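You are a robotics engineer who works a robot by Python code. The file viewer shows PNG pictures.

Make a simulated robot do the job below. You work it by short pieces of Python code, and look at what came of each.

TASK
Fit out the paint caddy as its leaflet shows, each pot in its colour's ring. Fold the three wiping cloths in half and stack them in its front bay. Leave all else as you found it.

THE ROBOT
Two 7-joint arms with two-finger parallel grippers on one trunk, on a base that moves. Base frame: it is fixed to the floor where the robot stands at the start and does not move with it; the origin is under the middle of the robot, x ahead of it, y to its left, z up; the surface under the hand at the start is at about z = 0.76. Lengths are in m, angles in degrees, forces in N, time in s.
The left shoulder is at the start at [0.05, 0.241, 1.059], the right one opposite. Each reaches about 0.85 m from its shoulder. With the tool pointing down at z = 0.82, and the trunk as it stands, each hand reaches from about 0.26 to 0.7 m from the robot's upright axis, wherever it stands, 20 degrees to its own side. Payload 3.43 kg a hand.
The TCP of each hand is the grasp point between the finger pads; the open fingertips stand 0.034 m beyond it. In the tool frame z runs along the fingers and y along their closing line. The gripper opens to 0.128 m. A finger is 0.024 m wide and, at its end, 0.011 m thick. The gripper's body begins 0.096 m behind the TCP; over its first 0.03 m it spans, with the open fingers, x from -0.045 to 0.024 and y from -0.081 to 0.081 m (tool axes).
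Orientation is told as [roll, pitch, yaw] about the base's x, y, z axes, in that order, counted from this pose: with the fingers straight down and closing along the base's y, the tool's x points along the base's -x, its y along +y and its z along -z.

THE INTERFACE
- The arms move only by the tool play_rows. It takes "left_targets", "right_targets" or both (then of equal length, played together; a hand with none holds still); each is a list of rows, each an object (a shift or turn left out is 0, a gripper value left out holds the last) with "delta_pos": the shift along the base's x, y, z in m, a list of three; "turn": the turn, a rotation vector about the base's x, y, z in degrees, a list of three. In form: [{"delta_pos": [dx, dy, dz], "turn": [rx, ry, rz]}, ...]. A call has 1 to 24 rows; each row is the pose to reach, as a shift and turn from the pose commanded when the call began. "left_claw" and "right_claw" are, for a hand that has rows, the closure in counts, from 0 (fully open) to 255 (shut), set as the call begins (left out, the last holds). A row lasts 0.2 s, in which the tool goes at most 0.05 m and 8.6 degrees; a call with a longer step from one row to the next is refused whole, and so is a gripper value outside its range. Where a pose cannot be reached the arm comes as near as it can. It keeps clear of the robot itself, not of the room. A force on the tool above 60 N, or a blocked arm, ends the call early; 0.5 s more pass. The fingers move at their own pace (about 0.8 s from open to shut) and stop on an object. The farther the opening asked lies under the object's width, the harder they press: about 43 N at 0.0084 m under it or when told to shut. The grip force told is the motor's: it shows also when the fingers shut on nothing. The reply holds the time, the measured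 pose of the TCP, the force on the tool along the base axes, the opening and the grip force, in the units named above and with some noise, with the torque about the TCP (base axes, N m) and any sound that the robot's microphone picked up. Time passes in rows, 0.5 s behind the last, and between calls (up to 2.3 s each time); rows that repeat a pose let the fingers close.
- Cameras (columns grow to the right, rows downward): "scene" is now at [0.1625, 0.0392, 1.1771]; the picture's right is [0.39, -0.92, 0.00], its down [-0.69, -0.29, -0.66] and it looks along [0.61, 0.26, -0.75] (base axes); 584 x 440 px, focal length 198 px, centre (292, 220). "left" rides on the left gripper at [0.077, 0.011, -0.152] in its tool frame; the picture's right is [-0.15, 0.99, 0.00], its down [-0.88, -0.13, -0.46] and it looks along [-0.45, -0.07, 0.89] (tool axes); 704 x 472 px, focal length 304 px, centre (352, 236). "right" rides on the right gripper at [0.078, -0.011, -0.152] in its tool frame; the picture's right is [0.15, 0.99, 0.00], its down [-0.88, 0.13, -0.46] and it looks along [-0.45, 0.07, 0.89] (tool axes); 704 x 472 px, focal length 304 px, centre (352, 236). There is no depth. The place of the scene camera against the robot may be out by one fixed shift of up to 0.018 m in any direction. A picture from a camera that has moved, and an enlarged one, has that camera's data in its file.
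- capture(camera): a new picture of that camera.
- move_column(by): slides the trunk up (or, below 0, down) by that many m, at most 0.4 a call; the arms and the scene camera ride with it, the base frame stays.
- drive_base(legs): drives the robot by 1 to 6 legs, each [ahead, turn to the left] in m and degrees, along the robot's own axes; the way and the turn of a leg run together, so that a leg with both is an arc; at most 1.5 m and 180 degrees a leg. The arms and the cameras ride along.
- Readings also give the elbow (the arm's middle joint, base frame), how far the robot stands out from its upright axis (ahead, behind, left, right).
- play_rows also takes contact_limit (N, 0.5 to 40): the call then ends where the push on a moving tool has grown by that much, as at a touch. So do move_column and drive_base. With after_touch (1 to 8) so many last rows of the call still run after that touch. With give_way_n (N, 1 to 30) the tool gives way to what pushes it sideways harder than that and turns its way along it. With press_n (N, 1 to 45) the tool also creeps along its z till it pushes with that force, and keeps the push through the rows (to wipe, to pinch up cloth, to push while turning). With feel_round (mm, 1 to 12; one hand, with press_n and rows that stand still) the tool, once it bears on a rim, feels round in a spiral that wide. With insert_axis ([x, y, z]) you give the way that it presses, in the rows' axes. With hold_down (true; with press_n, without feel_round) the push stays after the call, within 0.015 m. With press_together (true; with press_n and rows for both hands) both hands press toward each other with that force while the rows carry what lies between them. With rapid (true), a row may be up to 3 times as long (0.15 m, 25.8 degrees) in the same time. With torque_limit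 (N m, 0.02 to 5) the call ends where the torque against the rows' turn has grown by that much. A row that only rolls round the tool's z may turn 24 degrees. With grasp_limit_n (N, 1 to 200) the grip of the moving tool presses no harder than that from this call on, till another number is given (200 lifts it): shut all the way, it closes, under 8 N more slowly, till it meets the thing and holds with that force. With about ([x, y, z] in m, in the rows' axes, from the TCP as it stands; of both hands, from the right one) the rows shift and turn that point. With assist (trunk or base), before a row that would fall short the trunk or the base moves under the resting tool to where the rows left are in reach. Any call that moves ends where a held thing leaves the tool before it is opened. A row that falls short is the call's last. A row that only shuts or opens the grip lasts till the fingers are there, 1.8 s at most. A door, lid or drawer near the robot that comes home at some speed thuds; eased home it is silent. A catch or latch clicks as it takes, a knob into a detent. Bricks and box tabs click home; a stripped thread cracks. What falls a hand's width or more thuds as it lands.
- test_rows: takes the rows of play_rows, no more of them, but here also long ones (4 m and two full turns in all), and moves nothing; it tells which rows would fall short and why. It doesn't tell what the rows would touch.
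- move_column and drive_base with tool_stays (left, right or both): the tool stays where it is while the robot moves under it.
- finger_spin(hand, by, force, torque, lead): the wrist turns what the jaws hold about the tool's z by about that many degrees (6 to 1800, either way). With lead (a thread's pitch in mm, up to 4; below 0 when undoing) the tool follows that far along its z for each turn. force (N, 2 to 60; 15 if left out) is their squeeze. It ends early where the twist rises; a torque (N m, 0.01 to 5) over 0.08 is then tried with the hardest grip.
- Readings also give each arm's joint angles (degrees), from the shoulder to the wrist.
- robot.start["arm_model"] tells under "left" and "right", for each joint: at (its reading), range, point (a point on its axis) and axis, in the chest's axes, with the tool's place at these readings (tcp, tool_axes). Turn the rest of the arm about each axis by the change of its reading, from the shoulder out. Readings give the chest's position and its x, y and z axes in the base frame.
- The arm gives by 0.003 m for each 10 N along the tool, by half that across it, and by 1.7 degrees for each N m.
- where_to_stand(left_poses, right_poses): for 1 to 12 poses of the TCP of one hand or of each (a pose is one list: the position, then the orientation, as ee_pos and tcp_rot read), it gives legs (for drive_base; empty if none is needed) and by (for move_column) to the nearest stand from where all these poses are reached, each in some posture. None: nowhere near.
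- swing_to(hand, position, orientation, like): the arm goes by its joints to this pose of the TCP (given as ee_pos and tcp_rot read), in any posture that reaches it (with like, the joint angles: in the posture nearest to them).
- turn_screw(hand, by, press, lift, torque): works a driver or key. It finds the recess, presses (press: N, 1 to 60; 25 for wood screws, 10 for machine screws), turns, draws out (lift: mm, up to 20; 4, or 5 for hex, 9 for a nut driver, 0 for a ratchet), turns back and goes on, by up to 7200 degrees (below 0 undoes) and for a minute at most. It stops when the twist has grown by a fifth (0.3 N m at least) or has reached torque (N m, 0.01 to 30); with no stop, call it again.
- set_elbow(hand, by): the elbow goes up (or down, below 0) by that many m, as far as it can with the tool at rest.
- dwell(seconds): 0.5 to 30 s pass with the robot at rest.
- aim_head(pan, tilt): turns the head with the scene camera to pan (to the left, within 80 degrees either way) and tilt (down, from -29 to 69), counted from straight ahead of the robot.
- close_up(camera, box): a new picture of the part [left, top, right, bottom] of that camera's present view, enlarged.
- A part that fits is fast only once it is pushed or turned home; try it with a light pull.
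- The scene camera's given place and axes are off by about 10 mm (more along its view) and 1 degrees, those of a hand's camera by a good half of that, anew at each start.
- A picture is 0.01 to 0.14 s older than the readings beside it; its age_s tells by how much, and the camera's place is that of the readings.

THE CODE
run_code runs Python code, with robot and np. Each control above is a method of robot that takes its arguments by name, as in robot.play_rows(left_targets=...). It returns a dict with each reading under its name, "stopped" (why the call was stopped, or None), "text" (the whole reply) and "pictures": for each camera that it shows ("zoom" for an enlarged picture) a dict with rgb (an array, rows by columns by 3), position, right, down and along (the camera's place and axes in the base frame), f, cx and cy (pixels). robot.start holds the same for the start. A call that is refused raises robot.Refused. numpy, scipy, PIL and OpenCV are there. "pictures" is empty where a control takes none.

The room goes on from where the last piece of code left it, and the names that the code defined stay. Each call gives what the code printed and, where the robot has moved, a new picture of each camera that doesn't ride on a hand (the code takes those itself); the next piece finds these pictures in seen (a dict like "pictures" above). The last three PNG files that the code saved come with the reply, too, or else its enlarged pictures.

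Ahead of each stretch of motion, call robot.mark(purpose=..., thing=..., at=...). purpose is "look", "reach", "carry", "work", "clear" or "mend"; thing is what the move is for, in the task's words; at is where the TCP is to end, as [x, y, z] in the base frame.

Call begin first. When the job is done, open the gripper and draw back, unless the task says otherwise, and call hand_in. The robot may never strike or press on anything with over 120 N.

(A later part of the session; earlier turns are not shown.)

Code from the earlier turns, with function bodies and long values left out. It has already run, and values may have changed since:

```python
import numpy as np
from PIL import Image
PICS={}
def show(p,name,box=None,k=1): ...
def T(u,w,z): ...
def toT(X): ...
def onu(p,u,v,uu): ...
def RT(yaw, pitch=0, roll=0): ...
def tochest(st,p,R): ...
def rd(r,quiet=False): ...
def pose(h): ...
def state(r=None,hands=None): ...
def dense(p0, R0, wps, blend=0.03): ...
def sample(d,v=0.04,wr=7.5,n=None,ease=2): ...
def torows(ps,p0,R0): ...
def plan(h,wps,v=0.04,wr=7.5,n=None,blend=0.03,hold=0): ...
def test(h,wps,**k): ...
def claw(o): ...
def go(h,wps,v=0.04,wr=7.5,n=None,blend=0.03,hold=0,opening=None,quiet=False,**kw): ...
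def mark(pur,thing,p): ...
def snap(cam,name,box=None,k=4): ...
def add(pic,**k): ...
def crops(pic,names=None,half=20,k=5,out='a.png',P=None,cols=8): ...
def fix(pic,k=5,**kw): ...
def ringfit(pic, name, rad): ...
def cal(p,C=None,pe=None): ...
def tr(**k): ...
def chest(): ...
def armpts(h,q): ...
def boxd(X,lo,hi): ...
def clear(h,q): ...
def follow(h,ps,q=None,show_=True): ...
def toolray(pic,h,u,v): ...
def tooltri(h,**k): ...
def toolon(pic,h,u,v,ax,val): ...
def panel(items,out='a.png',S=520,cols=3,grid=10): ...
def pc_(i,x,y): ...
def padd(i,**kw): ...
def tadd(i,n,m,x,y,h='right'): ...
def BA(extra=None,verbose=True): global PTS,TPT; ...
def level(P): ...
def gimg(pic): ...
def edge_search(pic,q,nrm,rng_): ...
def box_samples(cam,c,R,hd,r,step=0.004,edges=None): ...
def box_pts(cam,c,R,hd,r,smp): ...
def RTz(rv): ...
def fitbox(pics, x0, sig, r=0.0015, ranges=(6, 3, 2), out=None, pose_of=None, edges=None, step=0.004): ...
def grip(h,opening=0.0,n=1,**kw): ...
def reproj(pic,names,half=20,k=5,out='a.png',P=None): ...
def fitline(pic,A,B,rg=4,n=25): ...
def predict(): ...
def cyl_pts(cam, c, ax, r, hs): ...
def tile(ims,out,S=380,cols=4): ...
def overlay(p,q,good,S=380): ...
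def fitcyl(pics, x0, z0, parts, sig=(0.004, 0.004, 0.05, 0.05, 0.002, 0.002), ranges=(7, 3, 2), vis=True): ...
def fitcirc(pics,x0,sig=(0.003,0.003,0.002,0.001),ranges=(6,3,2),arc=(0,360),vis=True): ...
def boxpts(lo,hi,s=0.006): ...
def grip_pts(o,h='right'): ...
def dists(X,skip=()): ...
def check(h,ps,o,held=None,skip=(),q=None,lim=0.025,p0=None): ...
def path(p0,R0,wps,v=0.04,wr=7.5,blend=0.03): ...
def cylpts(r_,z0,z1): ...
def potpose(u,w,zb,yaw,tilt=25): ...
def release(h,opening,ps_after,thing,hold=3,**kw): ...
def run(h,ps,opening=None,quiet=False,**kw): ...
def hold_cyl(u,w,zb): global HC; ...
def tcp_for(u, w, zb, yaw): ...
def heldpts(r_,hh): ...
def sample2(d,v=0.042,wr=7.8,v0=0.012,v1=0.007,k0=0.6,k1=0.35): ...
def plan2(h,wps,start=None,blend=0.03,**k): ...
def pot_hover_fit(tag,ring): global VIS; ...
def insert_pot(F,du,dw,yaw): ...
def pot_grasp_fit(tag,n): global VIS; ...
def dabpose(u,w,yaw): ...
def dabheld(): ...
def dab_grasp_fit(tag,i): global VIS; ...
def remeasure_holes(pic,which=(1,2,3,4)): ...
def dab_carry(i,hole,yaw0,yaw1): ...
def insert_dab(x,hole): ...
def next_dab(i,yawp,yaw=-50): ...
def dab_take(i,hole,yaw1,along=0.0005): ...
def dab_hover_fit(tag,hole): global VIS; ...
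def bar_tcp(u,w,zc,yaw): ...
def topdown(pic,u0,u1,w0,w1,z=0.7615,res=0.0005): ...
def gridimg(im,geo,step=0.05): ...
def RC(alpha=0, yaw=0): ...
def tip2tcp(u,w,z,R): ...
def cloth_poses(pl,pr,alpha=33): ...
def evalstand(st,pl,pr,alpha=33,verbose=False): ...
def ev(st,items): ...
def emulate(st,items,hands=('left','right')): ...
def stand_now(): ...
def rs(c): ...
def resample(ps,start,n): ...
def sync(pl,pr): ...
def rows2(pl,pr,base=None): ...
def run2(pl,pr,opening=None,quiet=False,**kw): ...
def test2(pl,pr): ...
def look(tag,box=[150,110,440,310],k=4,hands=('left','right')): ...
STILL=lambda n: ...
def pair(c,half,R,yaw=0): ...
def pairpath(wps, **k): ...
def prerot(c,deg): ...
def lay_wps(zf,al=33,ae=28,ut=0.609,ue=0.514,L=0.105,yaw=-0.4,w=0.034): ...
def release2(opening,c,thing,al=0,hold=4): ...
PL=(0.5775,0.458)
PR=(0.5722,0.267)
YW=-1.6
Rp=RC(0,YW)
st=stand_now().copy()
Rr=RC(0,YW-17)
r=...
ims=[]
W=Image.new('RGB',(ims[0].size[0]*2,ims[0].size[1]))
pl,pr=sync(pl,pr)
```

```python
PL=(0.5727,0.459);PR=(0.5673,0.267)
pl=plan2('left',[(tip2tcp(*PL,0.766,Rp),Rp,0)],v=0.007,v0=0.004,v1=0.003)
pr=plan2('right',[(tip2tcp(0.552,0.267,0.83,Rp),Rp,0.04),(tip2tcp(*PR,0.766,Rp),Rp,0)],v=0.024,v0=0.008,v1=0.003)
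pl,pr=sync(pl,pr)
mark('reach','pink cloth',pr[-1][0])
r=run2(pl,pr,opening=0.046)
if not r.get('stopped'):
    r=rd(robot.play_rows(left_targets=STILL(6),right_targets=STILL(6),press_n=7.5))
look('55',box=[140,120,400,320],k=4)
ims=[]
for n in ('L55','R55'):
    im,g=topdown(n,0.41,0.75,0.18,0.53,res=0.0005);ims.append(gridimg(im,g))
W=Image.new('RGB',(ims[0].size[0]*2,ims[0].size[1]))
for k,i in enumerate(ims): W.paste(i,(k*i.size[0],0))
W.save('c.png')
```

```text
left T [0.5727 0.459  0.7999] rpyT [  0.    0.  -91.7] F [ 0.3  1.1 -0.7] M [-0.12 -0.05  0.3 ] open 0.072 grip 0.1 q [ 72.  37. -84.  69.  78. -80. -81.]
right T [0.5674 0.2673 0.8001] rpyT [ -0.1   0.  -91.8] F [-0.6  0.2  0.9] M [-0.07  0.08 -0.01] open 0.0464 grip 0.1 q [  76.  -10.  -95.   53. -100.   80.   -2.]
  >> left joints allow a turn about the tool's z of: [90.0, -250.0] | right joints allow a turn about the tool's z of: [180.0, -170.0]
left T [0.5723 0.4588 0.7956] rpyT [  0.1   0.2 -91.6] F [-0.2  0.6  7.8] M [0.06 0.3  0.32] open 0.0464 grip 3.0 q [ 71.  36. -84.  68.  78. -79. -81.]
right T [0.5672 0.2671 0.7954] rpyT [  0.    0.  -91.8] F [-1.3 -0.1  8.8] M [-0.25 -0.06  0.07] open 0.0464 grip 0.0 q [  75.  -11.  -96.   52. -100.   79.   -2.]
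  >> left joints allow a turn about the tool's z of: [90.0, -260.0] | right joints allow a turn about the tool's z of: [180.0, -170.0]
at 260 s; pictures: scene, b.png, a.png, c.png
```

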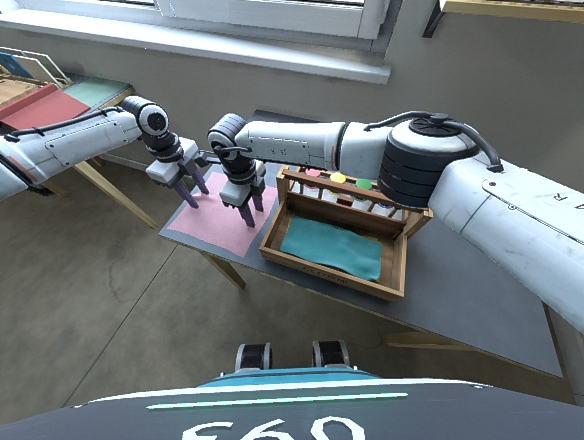

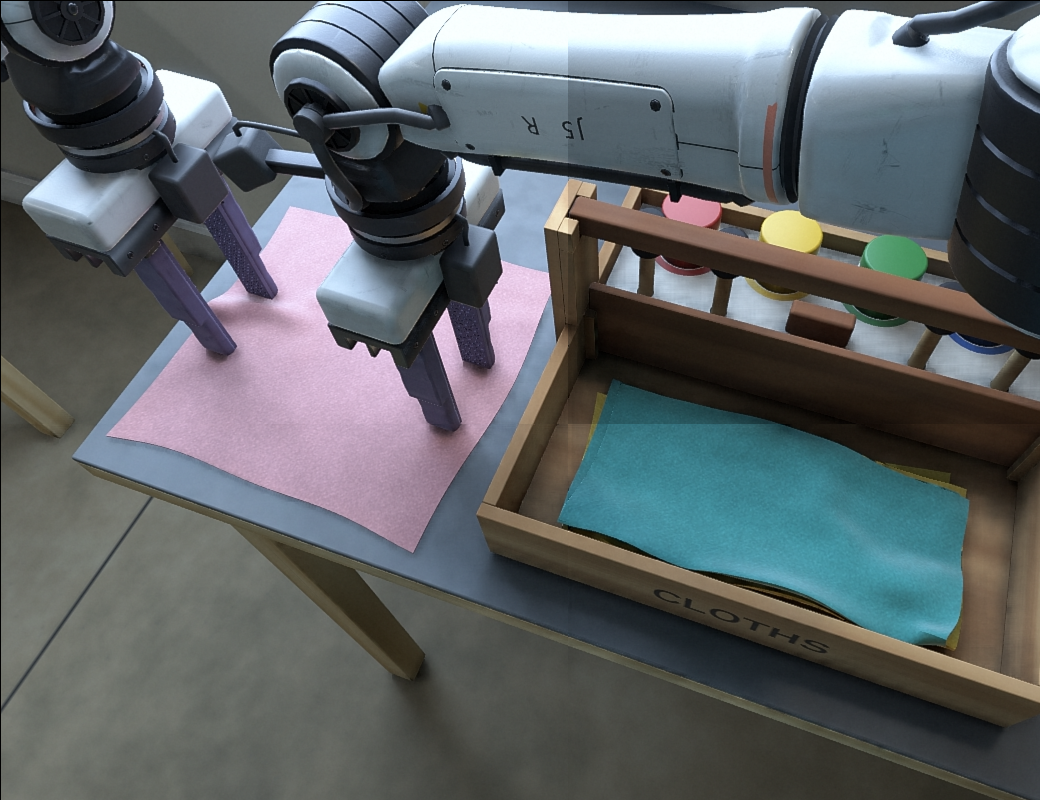

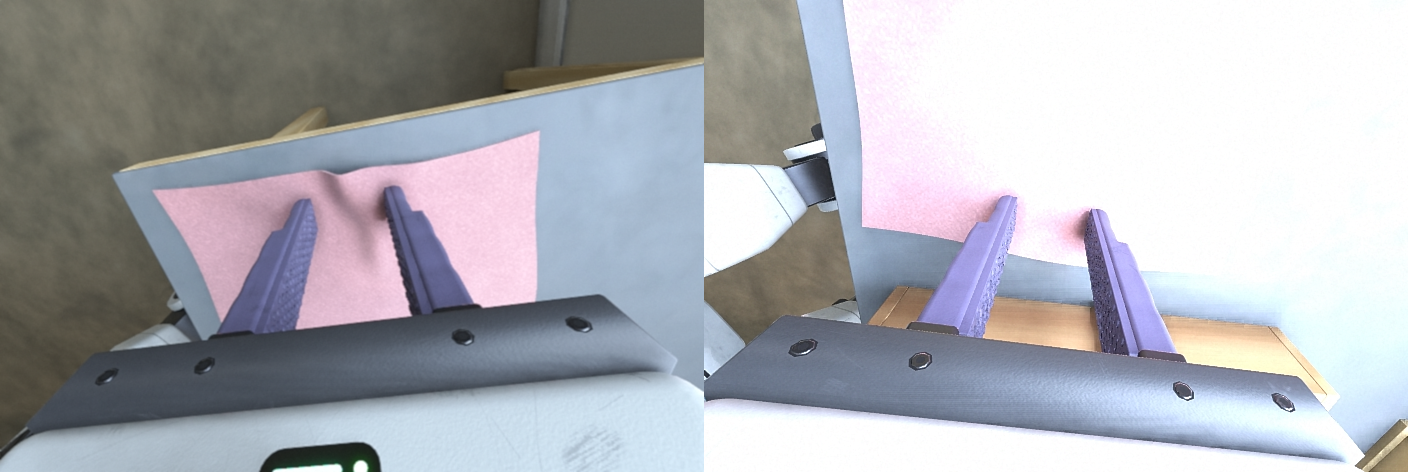

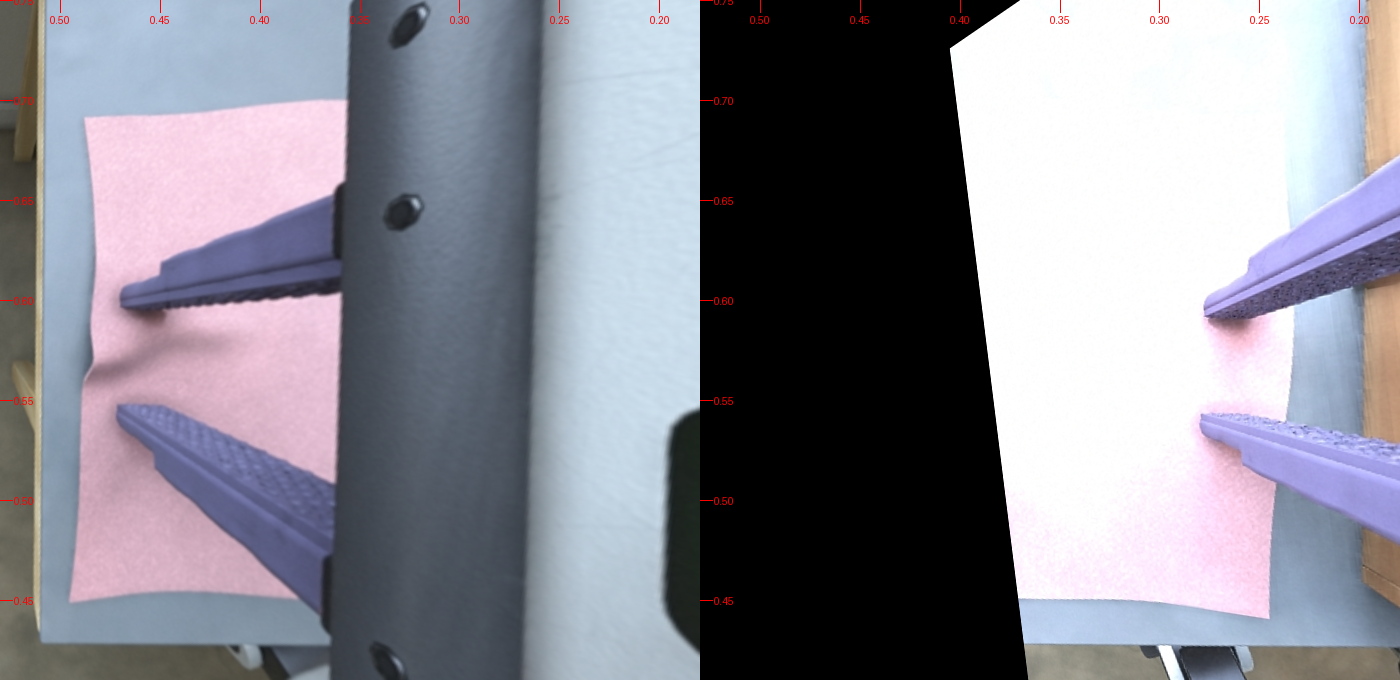

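```python
mark('work','pink cloth',pose('right')[0])
r=rd(robot.play_rows(left_targets=STILL(10),right_targets=STILL(10),press_n=7.5,left_claw=255,right_claw=255,grasp_limit_n=7.5))
look('56',box=[140,140,320,280],k=5)
ims=[]
for n in ('L56','R56'):
    im,g=topdown(n,0.41,0.75,0.18,0.53,res=0.0005);ims.append(gridimg(im,g))
W=Image.new('RGB',(ims[0].size[0]*2,ims[0].size[1]))
for k,i in enumerate(ims): W.paste(i,(k*i.size[0],0))
W.save('c.png')
```

```text
left T [0.573  0.4587 0.7956] rpyT [  0.    0.2 -91.5] F [-0.8  0.   6. ] M [0.18 0.04 0.12] open 0.0027 grip 8.0 q [ 71.  36. -84.  68.  78. -80. -81.]
right T [0.5672 0.2675 0.7954] rpyT [  0.   -0.2 -91.7] F [-0.2 -1.1  8.6] M [-0.2   0.05  0.02] open 0.0025 grip 9.7 q [  75.  -11.  -96.   52. -100.   79.   -3.]
  >> left joints allow a turn about the tool's z of: [90.0, -260.0] | right joints allow a turn about the tool's z of: [180.0, -170.0]
at 266 s; pictures: scene, b.png, a.png, c.png
```

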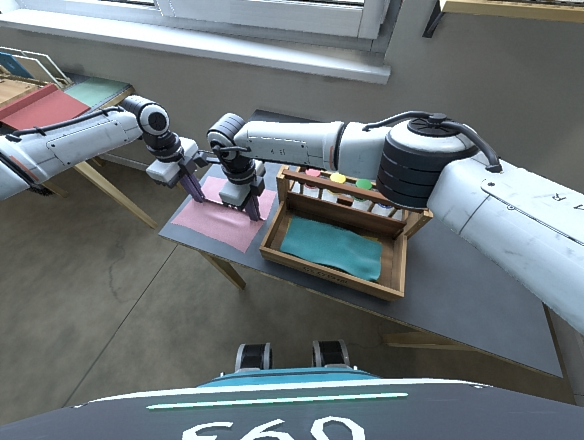

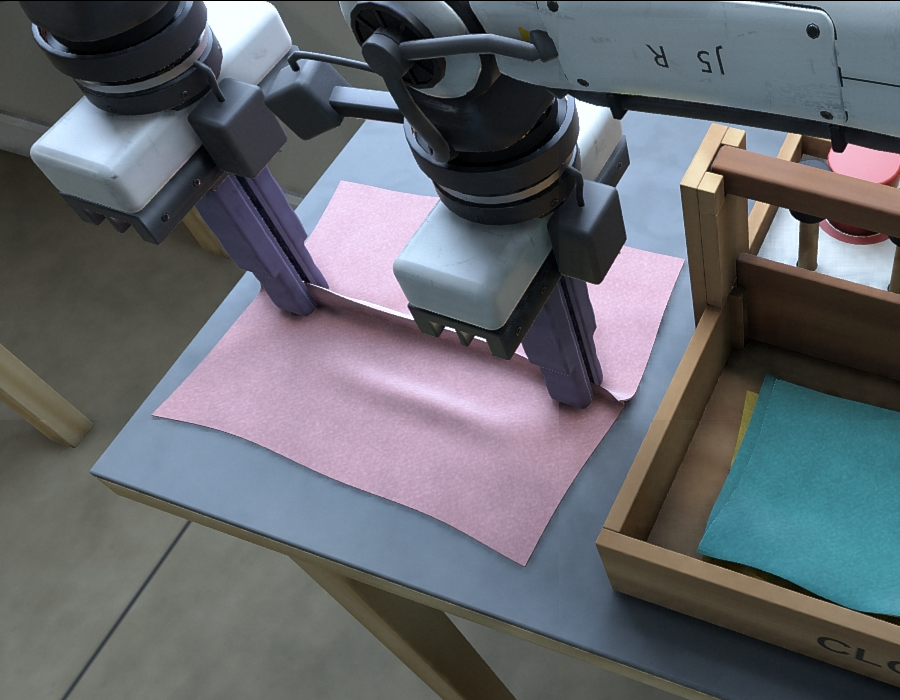

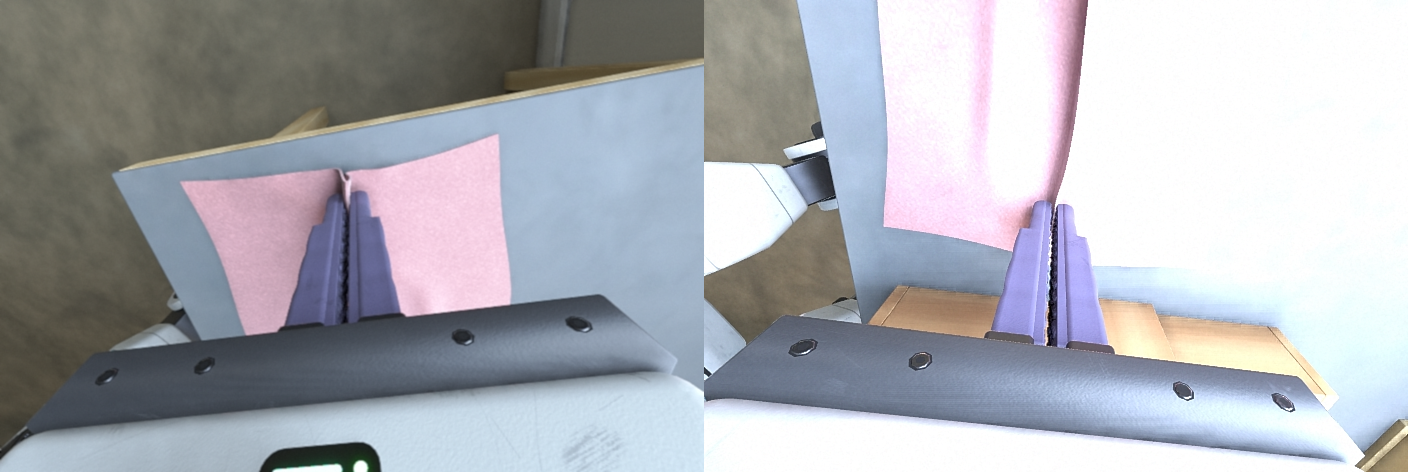

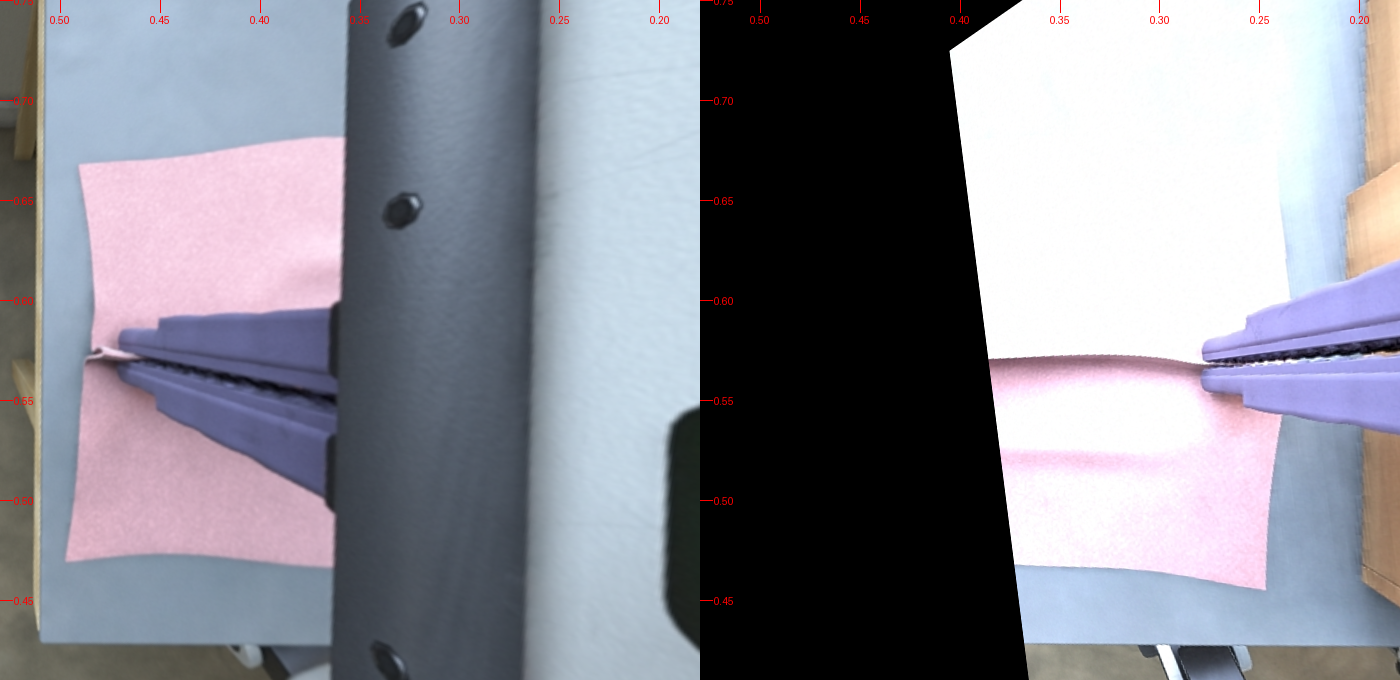

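```python
s=stand_now();dturn=float(s[2]-3)
c=prerot((0.56,0.034,0.955),dturn);print(c,dturn)
HALF=0.0948
pl,pr=pairpath([((0.569,0.363,0.87),HALF,0,-1.6,0.04),((0.558,0.36,0.955),HALF,2,0,0.04),(c,HALF,14,dturn,0)],v=0.024,v0=0.005,k0=0.4,v1=0.009)
print(len(pl));test2(pl,pr);check('left',pl,0.003);check('right',pr,0.003)
for (a,Ra),(b,Rb) in list(zip(pl,pr)):
    print(toT(a+0.034*Ra[:,2]).round(3),toT(b+0.034*Rb[:,2]).round(3))
```

```text
(np.float64(0.5303183692125241), np.float64(0.1609953717149044), 0.955) 18.2303
19
every row is in reach
19 rows; end q [ 87.  34. -78. 121.  80. -99.  -8.] j7 -81.0 -8.0 near: {}
19 rows; end q [ 94.  31. -85. 121. -97.  95.   3.] j7 -2.0 6.0 near: {'body-lpost': (0.02, 0)}
[0.573 0.459 0.768] [0.567 0.268 0.768]
[0.573 0.458 0.777] [0.567 0.268 0.777]
[0.573 0.458 0.791] [0.567 0.268 0.79 ]
[0.572 0.458 0.811] [0.567 0.268 0.811]
[0.572 0.458 0.835] [0.567 0.268 0.835]
[0.571 0.458 0.859] [0.566 0.268 0.859]
[0.569 0.457 0.883] [0.565 0.268 0.883]
[0.566 0.456 0.906] [0.563 0.267 0.906]
[0.562 0.454 0.93 ] [0.56  0.264 0.93 ]
[0.555 0.441 0.949] [0.559 0.251 0.948]
[0.548 0.418 0.955] [0.559 0.229 0.954]
[0.541 0.395 0.956] [0.559 0.206 0.954]
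[0.534 0.371 0.956] [0.559 0.183 0.954]
[0.527 0.347 0.956] [0.559 0.16  0.954]
[0.521 0.323 0.956] [0.56  0.138 0.954]
[0.514 0.299 0.955] [0.56  0.115 0.954]
[0.508 0.277 0.955] [0.56  0.095 0.955]
[0.504 0.262 0.955] [0.56  0.081 0.955]
[0.501 0.251 0.955] [0.56  0.071 0.955]
at 266 s; pictures: scene
```

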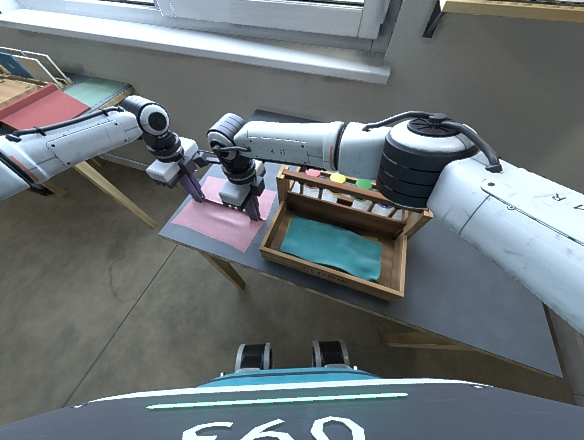

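```python
mark('work','pink cloth',pr[9][0])
r=run2([pose('left')]*2+pl,[pose('right')]*2+pr,opening=0.0,grasp_limit_n=20)
look('57',box=[170,130,430,330],k=4)
```

```text
left T [0.493  0.2487 0.9839] rpyT [ 13.8  -0.3 -71.9] F [-1.1  0.8 -1.8] M [-0.02 -0.21  0.05] open 0.0025 grip 20.4 q [ 86.  34. -77. 122.  79. -99.  -8.]
right T [0.5525 0.068  0.9843] rpyT [ 13.7   0.3 -71.6] F [1.7 1.8 0. ] M [-0.18  0.67  0.03] open 0.0023 grip 20.5 q [ 94.  31. -86. 122. -97.  94.   2.]
  >> left joints allow a turn about the tool's z of: [160.0, -180.0] | right joints allow a turn about the tool's z of: [170.0, -170.0]
at 272 s; pictures: scene, b.png, a.png
```

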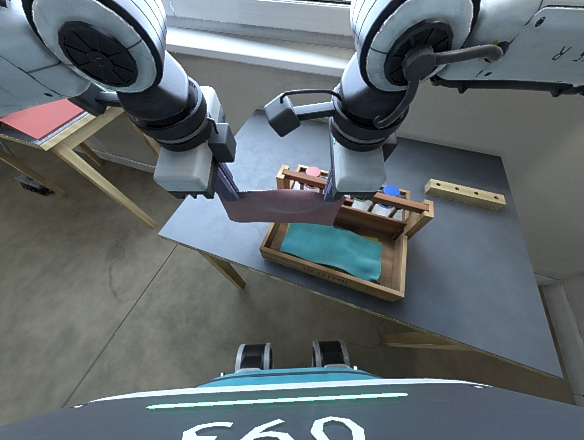

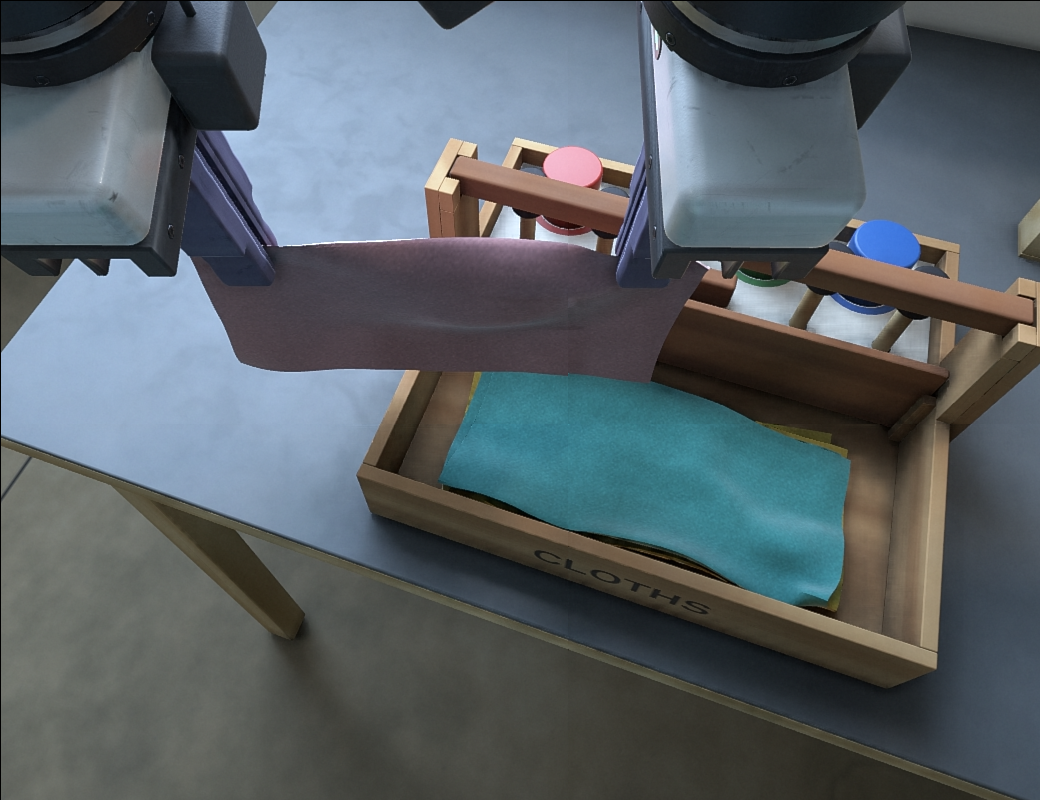

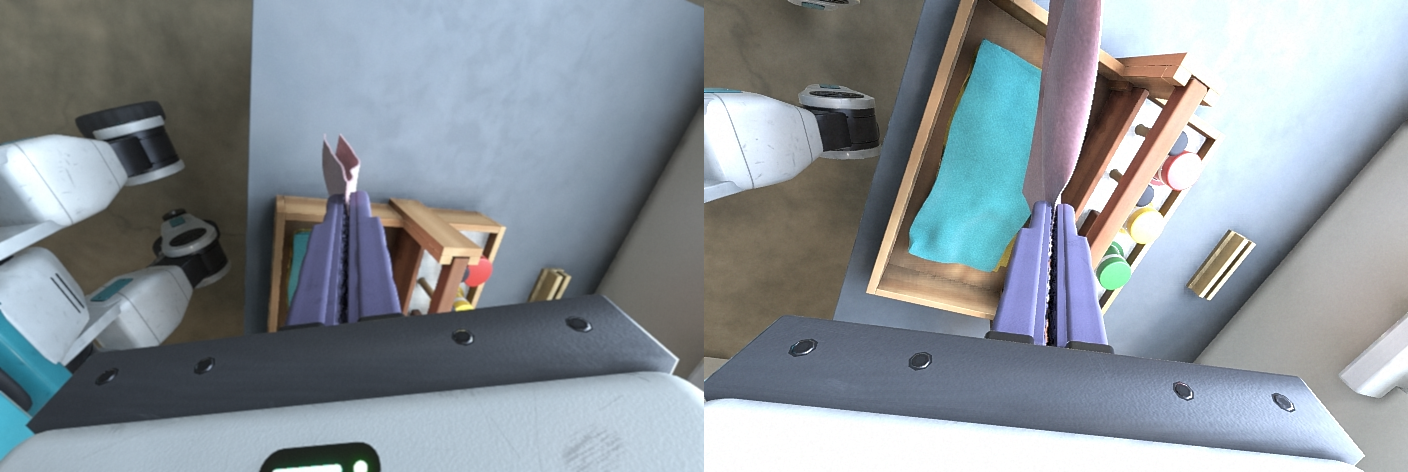

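```python
mark('carry','pink cloth',T(0.552,0.034-HALF,0.984))
r=rd(robot.drive_base(legs=[[0,-dturn]]))
print(stand_now())
look('58',box=[190,160,390,310],k=5)
```

```text
left T [0.5505 0.1313 0.9836] rpyT [ 14.2  -0.4 -89.9] F [-0.7  0.4 -2. ] M [-0.05 -0.3   0.12] open 0.0025 grip 20.5 q [ 86.  35. -77. 122.  78. -99.  -8.]
right T [ 0.552  -0.0592  0.9841] rpyT [ 13.7   0.2 -89.6] F [0.3 0.4 1.6] M [-0.15  0.31  0.05] open 0.0023 grip 20.7 q [ 94.  31. -86. 122. -97.  94.   2.]
[0.1504 0.0057 3.2519 1.1705]
at 274 s; pictures: scene, b.png, a.png
```

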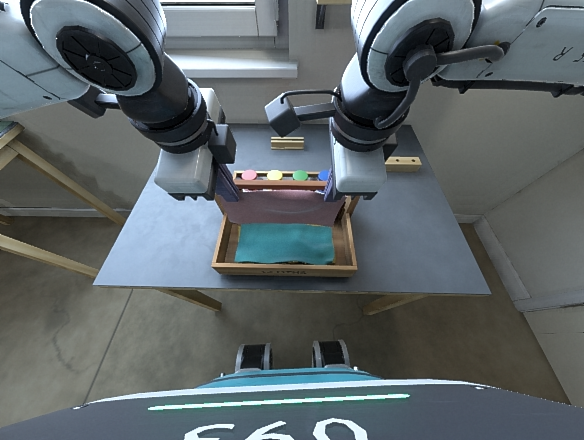

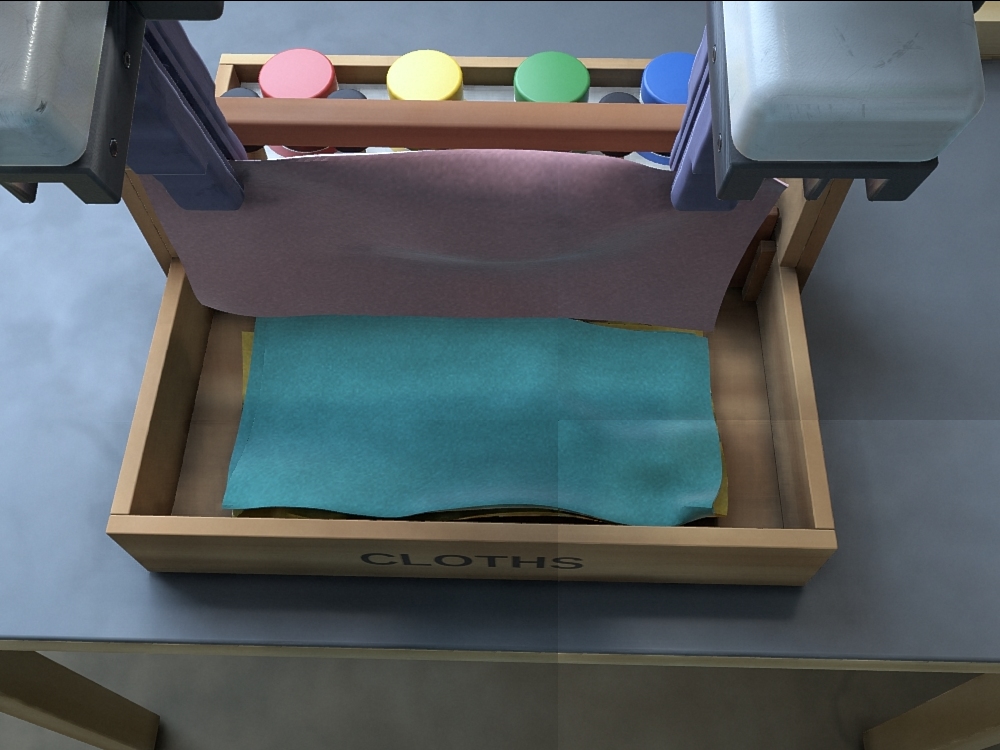

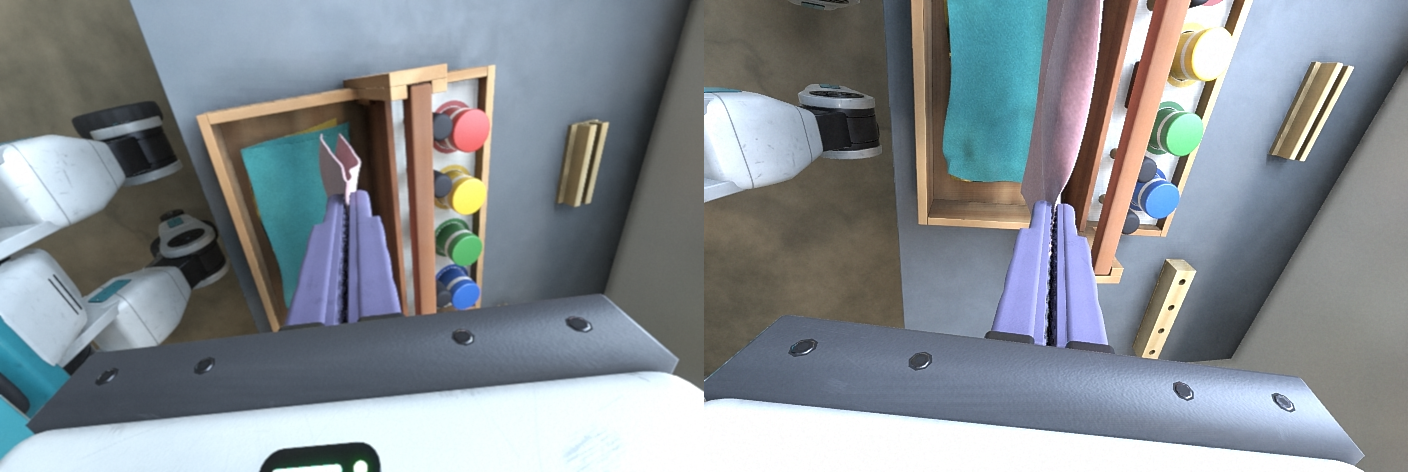

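```python
print(tr(m58=(201,302),L58=(324,132)))
for px,u in [((201,302),0.562),((713,332),0.560),((450,316),0.560),((260,315),0.560),((785,184),0.566)]:
    print(px,toT(onu(cal(PICS['m58']),*px,u)).round(4))
# teal corners: far-left, near-left, far-right
print('teal FL',tr(m50=(264,314),L50=(438,113)),'NL',tr(m50=(221,507),L50=(317,141)))
print('teal FR',tr(m58=(708,337),R50=(421,202)),'NR',tr(m58=(714,508),R50=(322,192)))
zf=0.778
a,b=lay_wps(zf,ut=0.605,L=0.108,w=0.034)
fin=[((0.504,0.034,zf+0.021),HALF,18,-0.4,0.005),((0.495,0.034,zf+0.013),HALF,7,-0.4,0)]
b[-1]=b[-1][:4]+(0.005,)
pl,pr=pairpath(a+b+fin,v=0.0112,wr=4.5,v0=0.008,v1=0.005)
test2(pl,pr);check('left',pl,0.003,lim=0.012);check('right',pr,0.003,lim=0.012)
```

```text
(array([0.5659, 0.168 , 0.8429]), [[1.1, -1.1], [-0.7, -0.4]])
(201, 302) [0.562  0.1663 0.8483]
(713, 332) [ 0.56   -0.084   0.8281]
(450, 316) [0.56  0.046 0.841]
(260, 315) [0.56   0.1393 0.8399]
(785, 184) [ 0.566  -0.0948  0.9392]
teal FL (array([0.6083, 0.1606, 0.7598]), [[0.3, -0.5], [-0.3, -0.1]]) NL (array([0.483 , 0.1585, 0.7835]), [[1.1, -1.0], [-0.6, -0.4]])
teal FR (array([ 0.6081, -0.1003,  0.7365]), [[-0.7, 0.5], [0.2, 0.4]]) NR (array([ 0.4852, -0.0858,  0.7842]), [[1.3, -0.7], [-0.2, -0.7]])
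every row is in reach
24 rows; end q [ 70.  35. -92. 124.  61. -87.  -4.] j7 -7.0 8.0 near: {'finger-handle': (0.004, 6)}
24 rows; end q [  78.   30. -101.  124. -116.   83.   11.] j7 5.0 27.0 near: {'finger-handle': (0.005, 6), 'finger-front': (0.011, 23)}
at 274 s; pictures: scene
```

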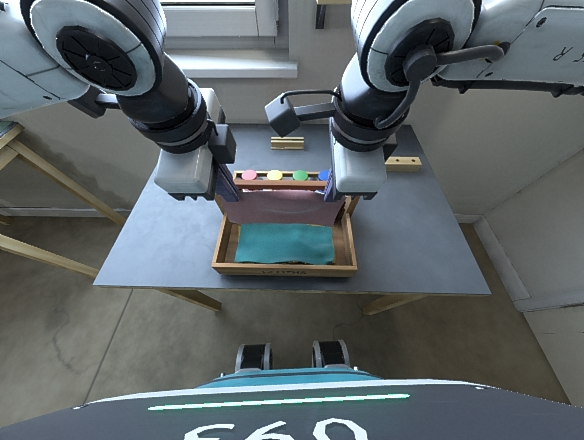

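```python
a,b=lay_wps(zf,ut=0.604,L=0.111,w=0.0335)
fin=[((0.504,0.0335,zf+0.022),HALF,18,-0.4,0.005),((0.495,0.0335,zf+0.015),HALF,7,-0.4,0)]
b[-1]=b[-1][:4]+(0.005,)
pl,pr=pairpath(a+b+fin,v=0.0112,wr=4.5,v0=0.008,v1=0.005)
print(len(pl));assert len(pl)<=24
mark('carry','pink cloth',pr[-1][0])
r=run2(pl,pr)
look('59',box=[190,160,390,310],k=5)
```

```text
23
left T [0.4917 0.1284 0.8267] rpyT [  7.   -0.2 -90.3] F [ 0.9  0.2 -0.5] M [-0.1   0.07  0.17] open 0.0025 grip 20.4 q [ 69.  36. -91. 124.  62. -88.  -4.]
right T [ 0.4904 -0.061   0.8267] rpyT [  6.8  -0.1 -90.5] F [-0.5  1.3  1.5] M [-0.21  0.02  0.01] open 0.0023 grip 20.7 q [  78.   30. -101.  124. -115.   84.   11.]
  >> left joints allow a turn about the tool's z of: [180.0, -200.0] | right joints allow a turn about the tool's z of: [180.0, -190.0]
at 279 s; pictures: scene, b.png, a.png
```

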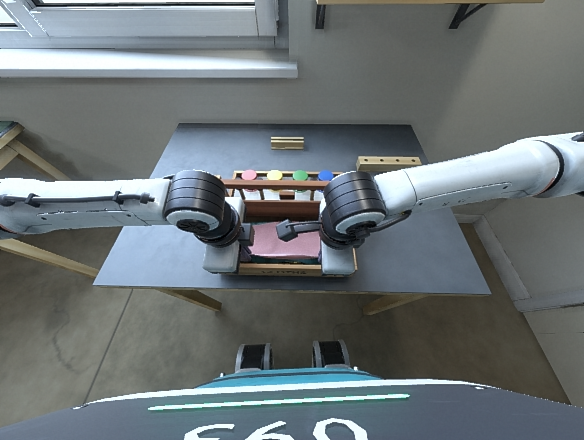

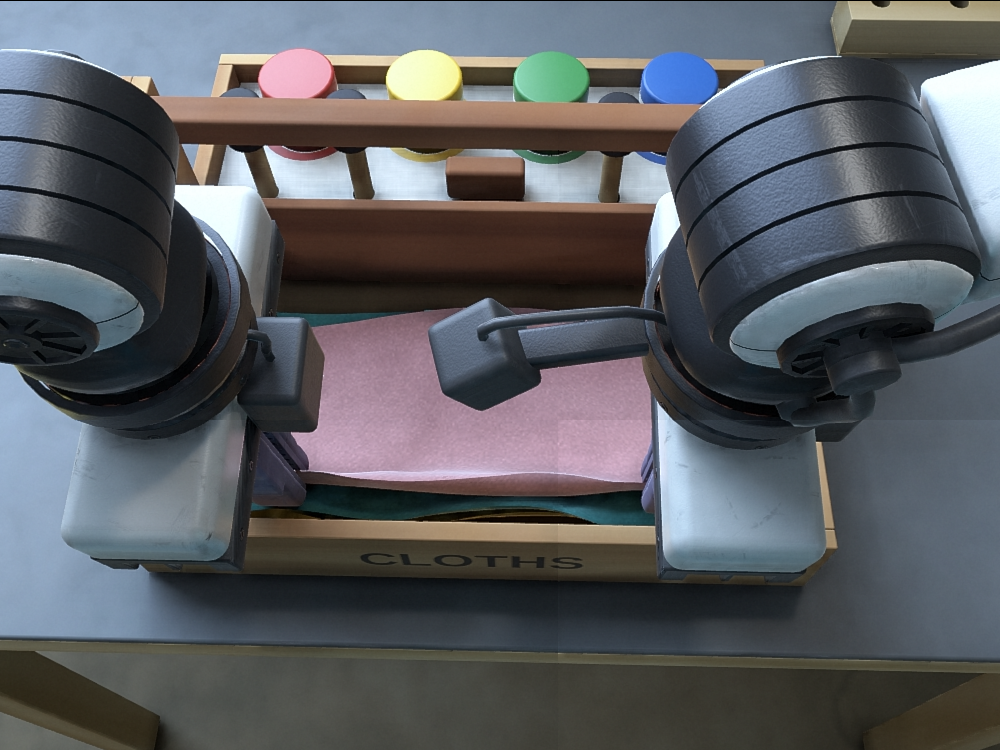

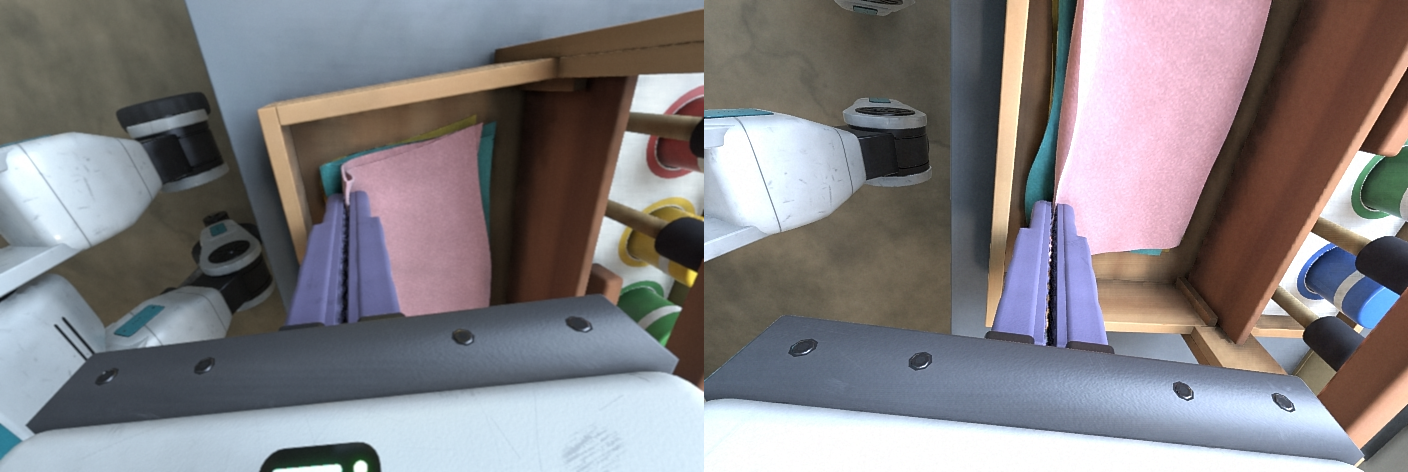

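```python
r=release2(0.014,(0.503,0.0335,0.90),'pink cloth',al=3)
look('60',box=[190,160,390,310],k=5)
```

```text
left T [0.5012 0.1287 0.9337] rpyT [  3.2   0.4 -90.7] F [ 0.7  1.  -1.6] M [-0.13 -0.04  0.21] open 0.0144 grip 0.1 q [ 82.  34. -80. 123.  83. -98.  -6.]
right T [ 0.4998 -0.0616  0.9337] rpyT [  3.2   0.  -90.4] F [-1.1  1.5  0.7] M [-0.29  0.17  0.05] open 0.0143 grip 0.0 q [ 90.  32. -89. 124. -93.  91.   6.]
  >> left joints allow a turn about the tool's z of: [160.0, -180.0] | right joints allow a turn about the tool's z of: [170.0, -170.0]
at 282 s; pictures: scene, b.png, a.png
```

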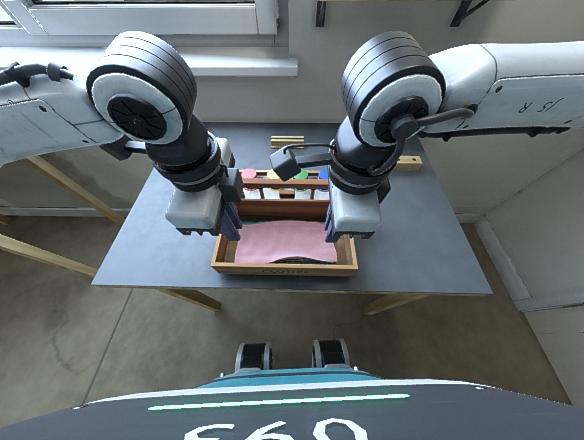

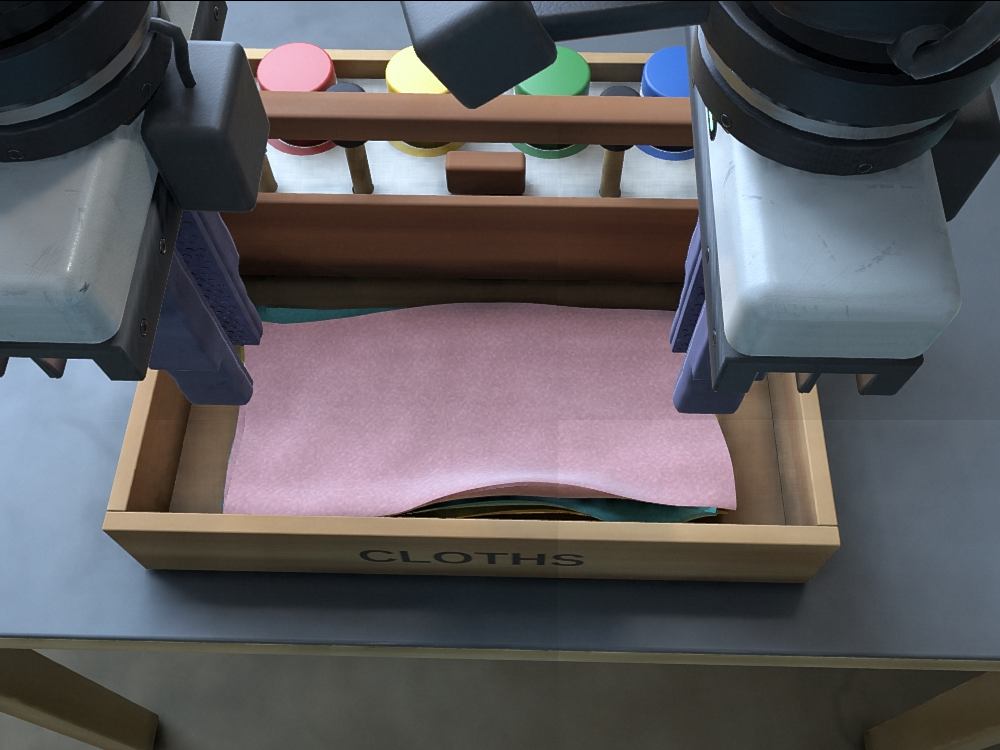

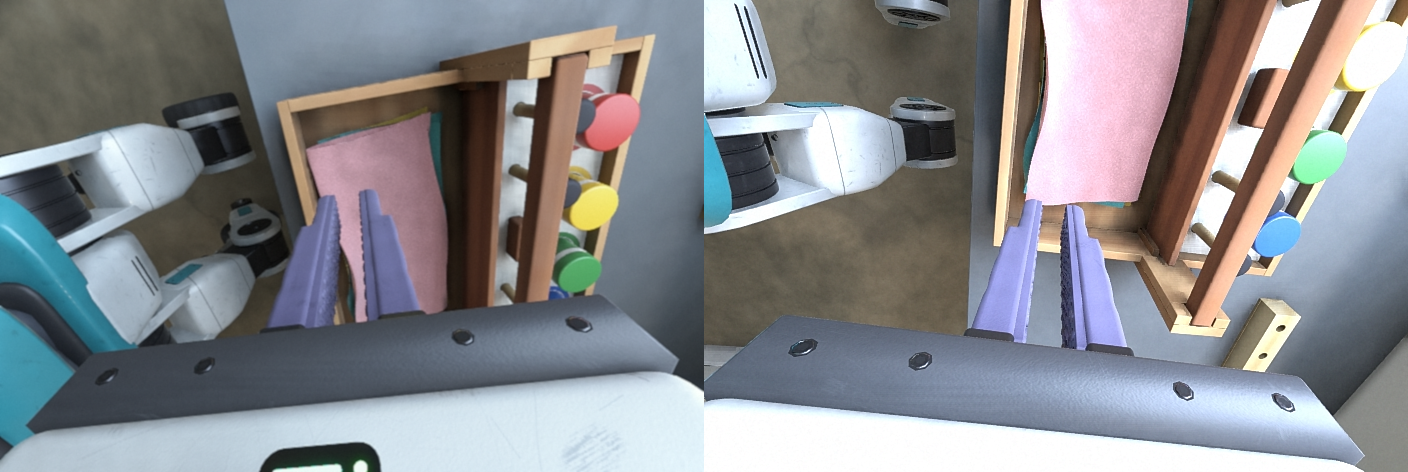

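```python
p=snap('scene','z60',[228,210,345,275],6);show(p,'b.png')
p=snap('right','Rz60',[290,0,500,215],4);show(p,'a.png')
p=snap('left','Lz60',[290,95,460,330],4);show(p,'c.png')
```

```text
at 282 s; pictures: b.png, a.png, c.png
```

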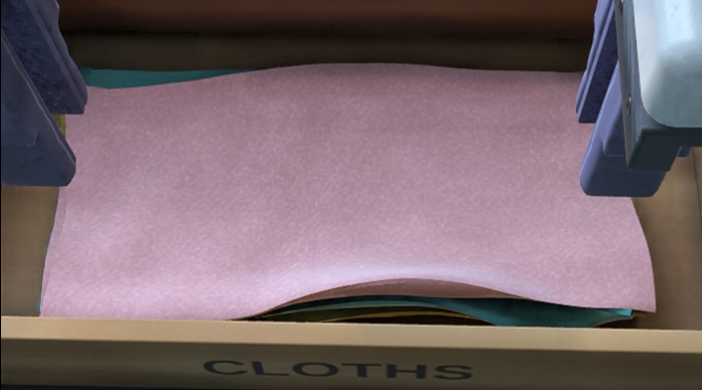

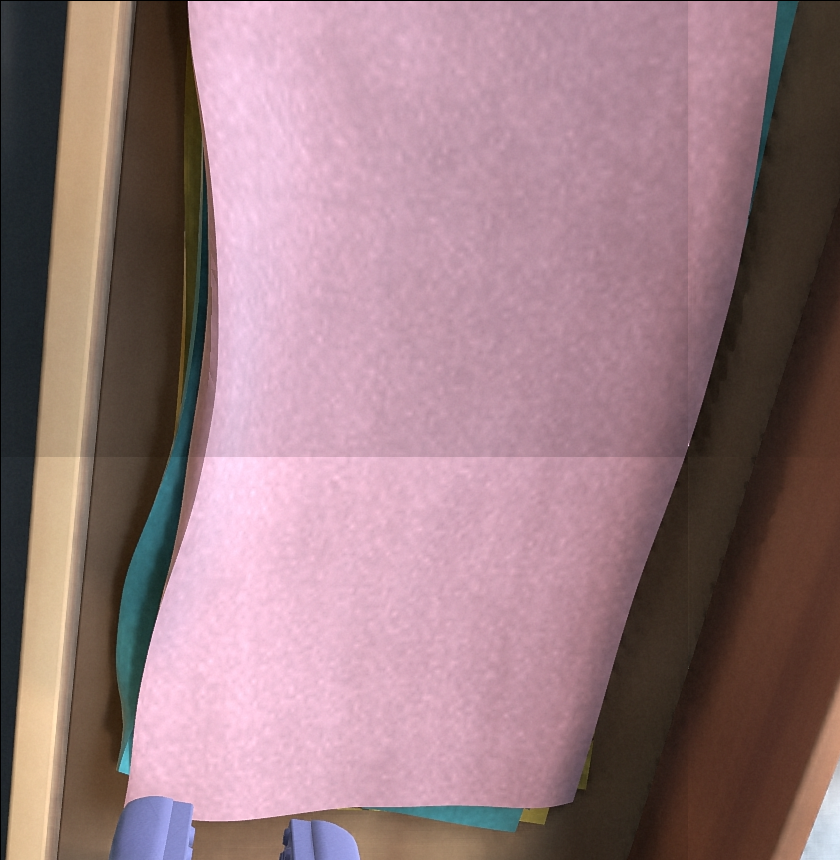

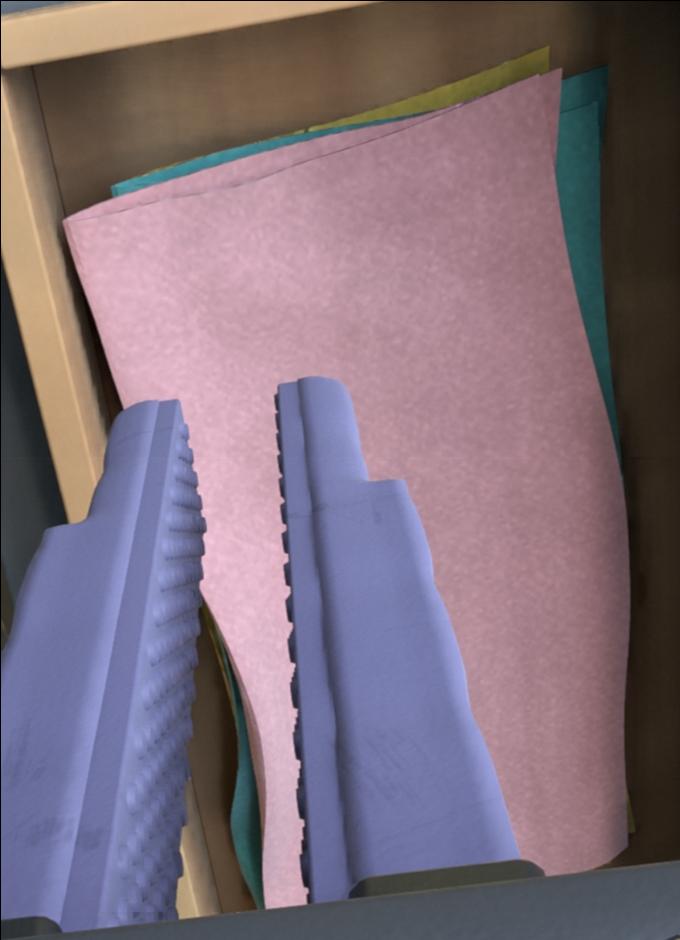

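```python
E=np.array([(189,0),(192,60),(203,120),(213,200),(218,290),(216,370),(208,450),(190,520),(168,590),(146,660),(134,730),(127,800)],float)
t=np.linspace(0,len(E)-1,200);E2=np.c_[np.interp(t,range(len(E)),E[:,0]),np.interp(t,range(len(E)),E[:,1])]
for px in [(280,305),(330,290),(405,279),(470,285),(530,299),(600,307),(654,311)]:
    res=[tr(z60=px,Rz60=tuple(e)) for e in E2]
    k=int(np.argmin([np.abs(np.array(r_[1])).sum() for r_ in res]))
    print(px,E2[k].round(),res[k])
```

```text
(280, 305) [200. 103.] (array([0.4825, 0.0585, 0.7858]), [[-0.2, -0.0], [-0.1, 0.6]])
(330, 290) [214. 224.] (array([0.4883, 0.0379, 0.7884]), [[0.2, 0.0], [0.1, -0.5]])
(405, 279) [214. 386.] (array([0.4924, 0.0073, 0.7912]), [[0.1, -0.0], [0.0, -0.3]])
(470, 285) [193. 510.] (array([ 0.491 , -0.0193,  0.789 ]), [[0.1, -0.0], [-0.0, -0.2]])
(530, 299) [162. 610.] (array([ 0.4866, -0.0439,  0.7855]), [[-0.1, 0.0], [0.0, 0.2]])
(600, 307) [135. 723.] (array([ 0.4833, -0.0721,  0.7865]), [[-0.0, 0.0], [0.0, 0.0]])
(654, 311) [127. 800.] (array([ 0.4834, -0.0947,  0.782 ]), [[-0.4, 0.2], [0.2, 0.7]])
at 282 s; pictures: none, as the robot has not moved
```

```python
Rf=RC(0,0)
pl=plan2('left',[(T(0.485,0.17,0.985),RC(2,0),0.04),(T(0.455,0.33,1.01),Rf,0)],v=0.03,v0=0.008,v1=0.008)
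pr=plan2('right',[(T(0.485,-0.11,0.985),RC(2,0),0.04),(T(0.475,-0.30,1.01),Rf,0)],v=0.03,v0=0.008,v1=0.008)
pl,pr=sync(pl,pr)
check('left',pl,0.128,lim=0.04);check('right',pr,0.128,lim=0.04)
txt=robot.test_rows(**rows2(pl,pr))['text'];print(txt)
if 'every row' in txt:
    mark('clear','paint caddy',pr[-1][0])
    r=run2(pl,pr,opening=0.128,grasp_limit_n=200)
    look('61',box=[195,150,375,290],k=6)
print(list(PICS)[:30])
```

```text
12 rows; end q [  85.   75.  -67.  131.  101. -105.  -37.] j7 -37.0 -6.0 near: {}
12 rows; end q [ 97.  81. -79. 133. -77. 102. -34.] j7 -34.0 6.0 near: {}
every row is in reach
left T [0.4554 0.3301 1.0103] rpyT [ -0.2  -0.4 -89.9] F [ 0.5 -0.4 -2.1] M [ 0.17 -0.1   0.09] open 0.1281 grip 0.2 q [  83.   75.  -65.  130.  101. -105.  -37.]
right T [ 0.4748 -0.3003  1.0101] rpyT [  0.2   0.3 -89.8] F [0.2 1.8 1.9] M [-0.34  0.36 -0.05] open 0.1281 grip 0.0 q [ 94.  82. -76. 133. -77. 102. -34.]
  >> left joints allow a turn about the tool's z of: [130.0, -210.0] | right joints allow a turn about the tool's z of: [200.0, -130.0]
['m1', 'L0', 'R0', 'm2', 'L1', 'R1', 'm3', 'leaf', 'R2', 'R3', 'm4', 's4', 'm5', 'sC', 's0', 'm6', 'R3b', 'R4', 'm7', 'R5', 'm8', 'm9', 'R6', 'm10', 'R7', 'm11', 'm12', 'R8', 'm13', 'R9']
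at 285 s; pictures: scene, b.png, a.png
```

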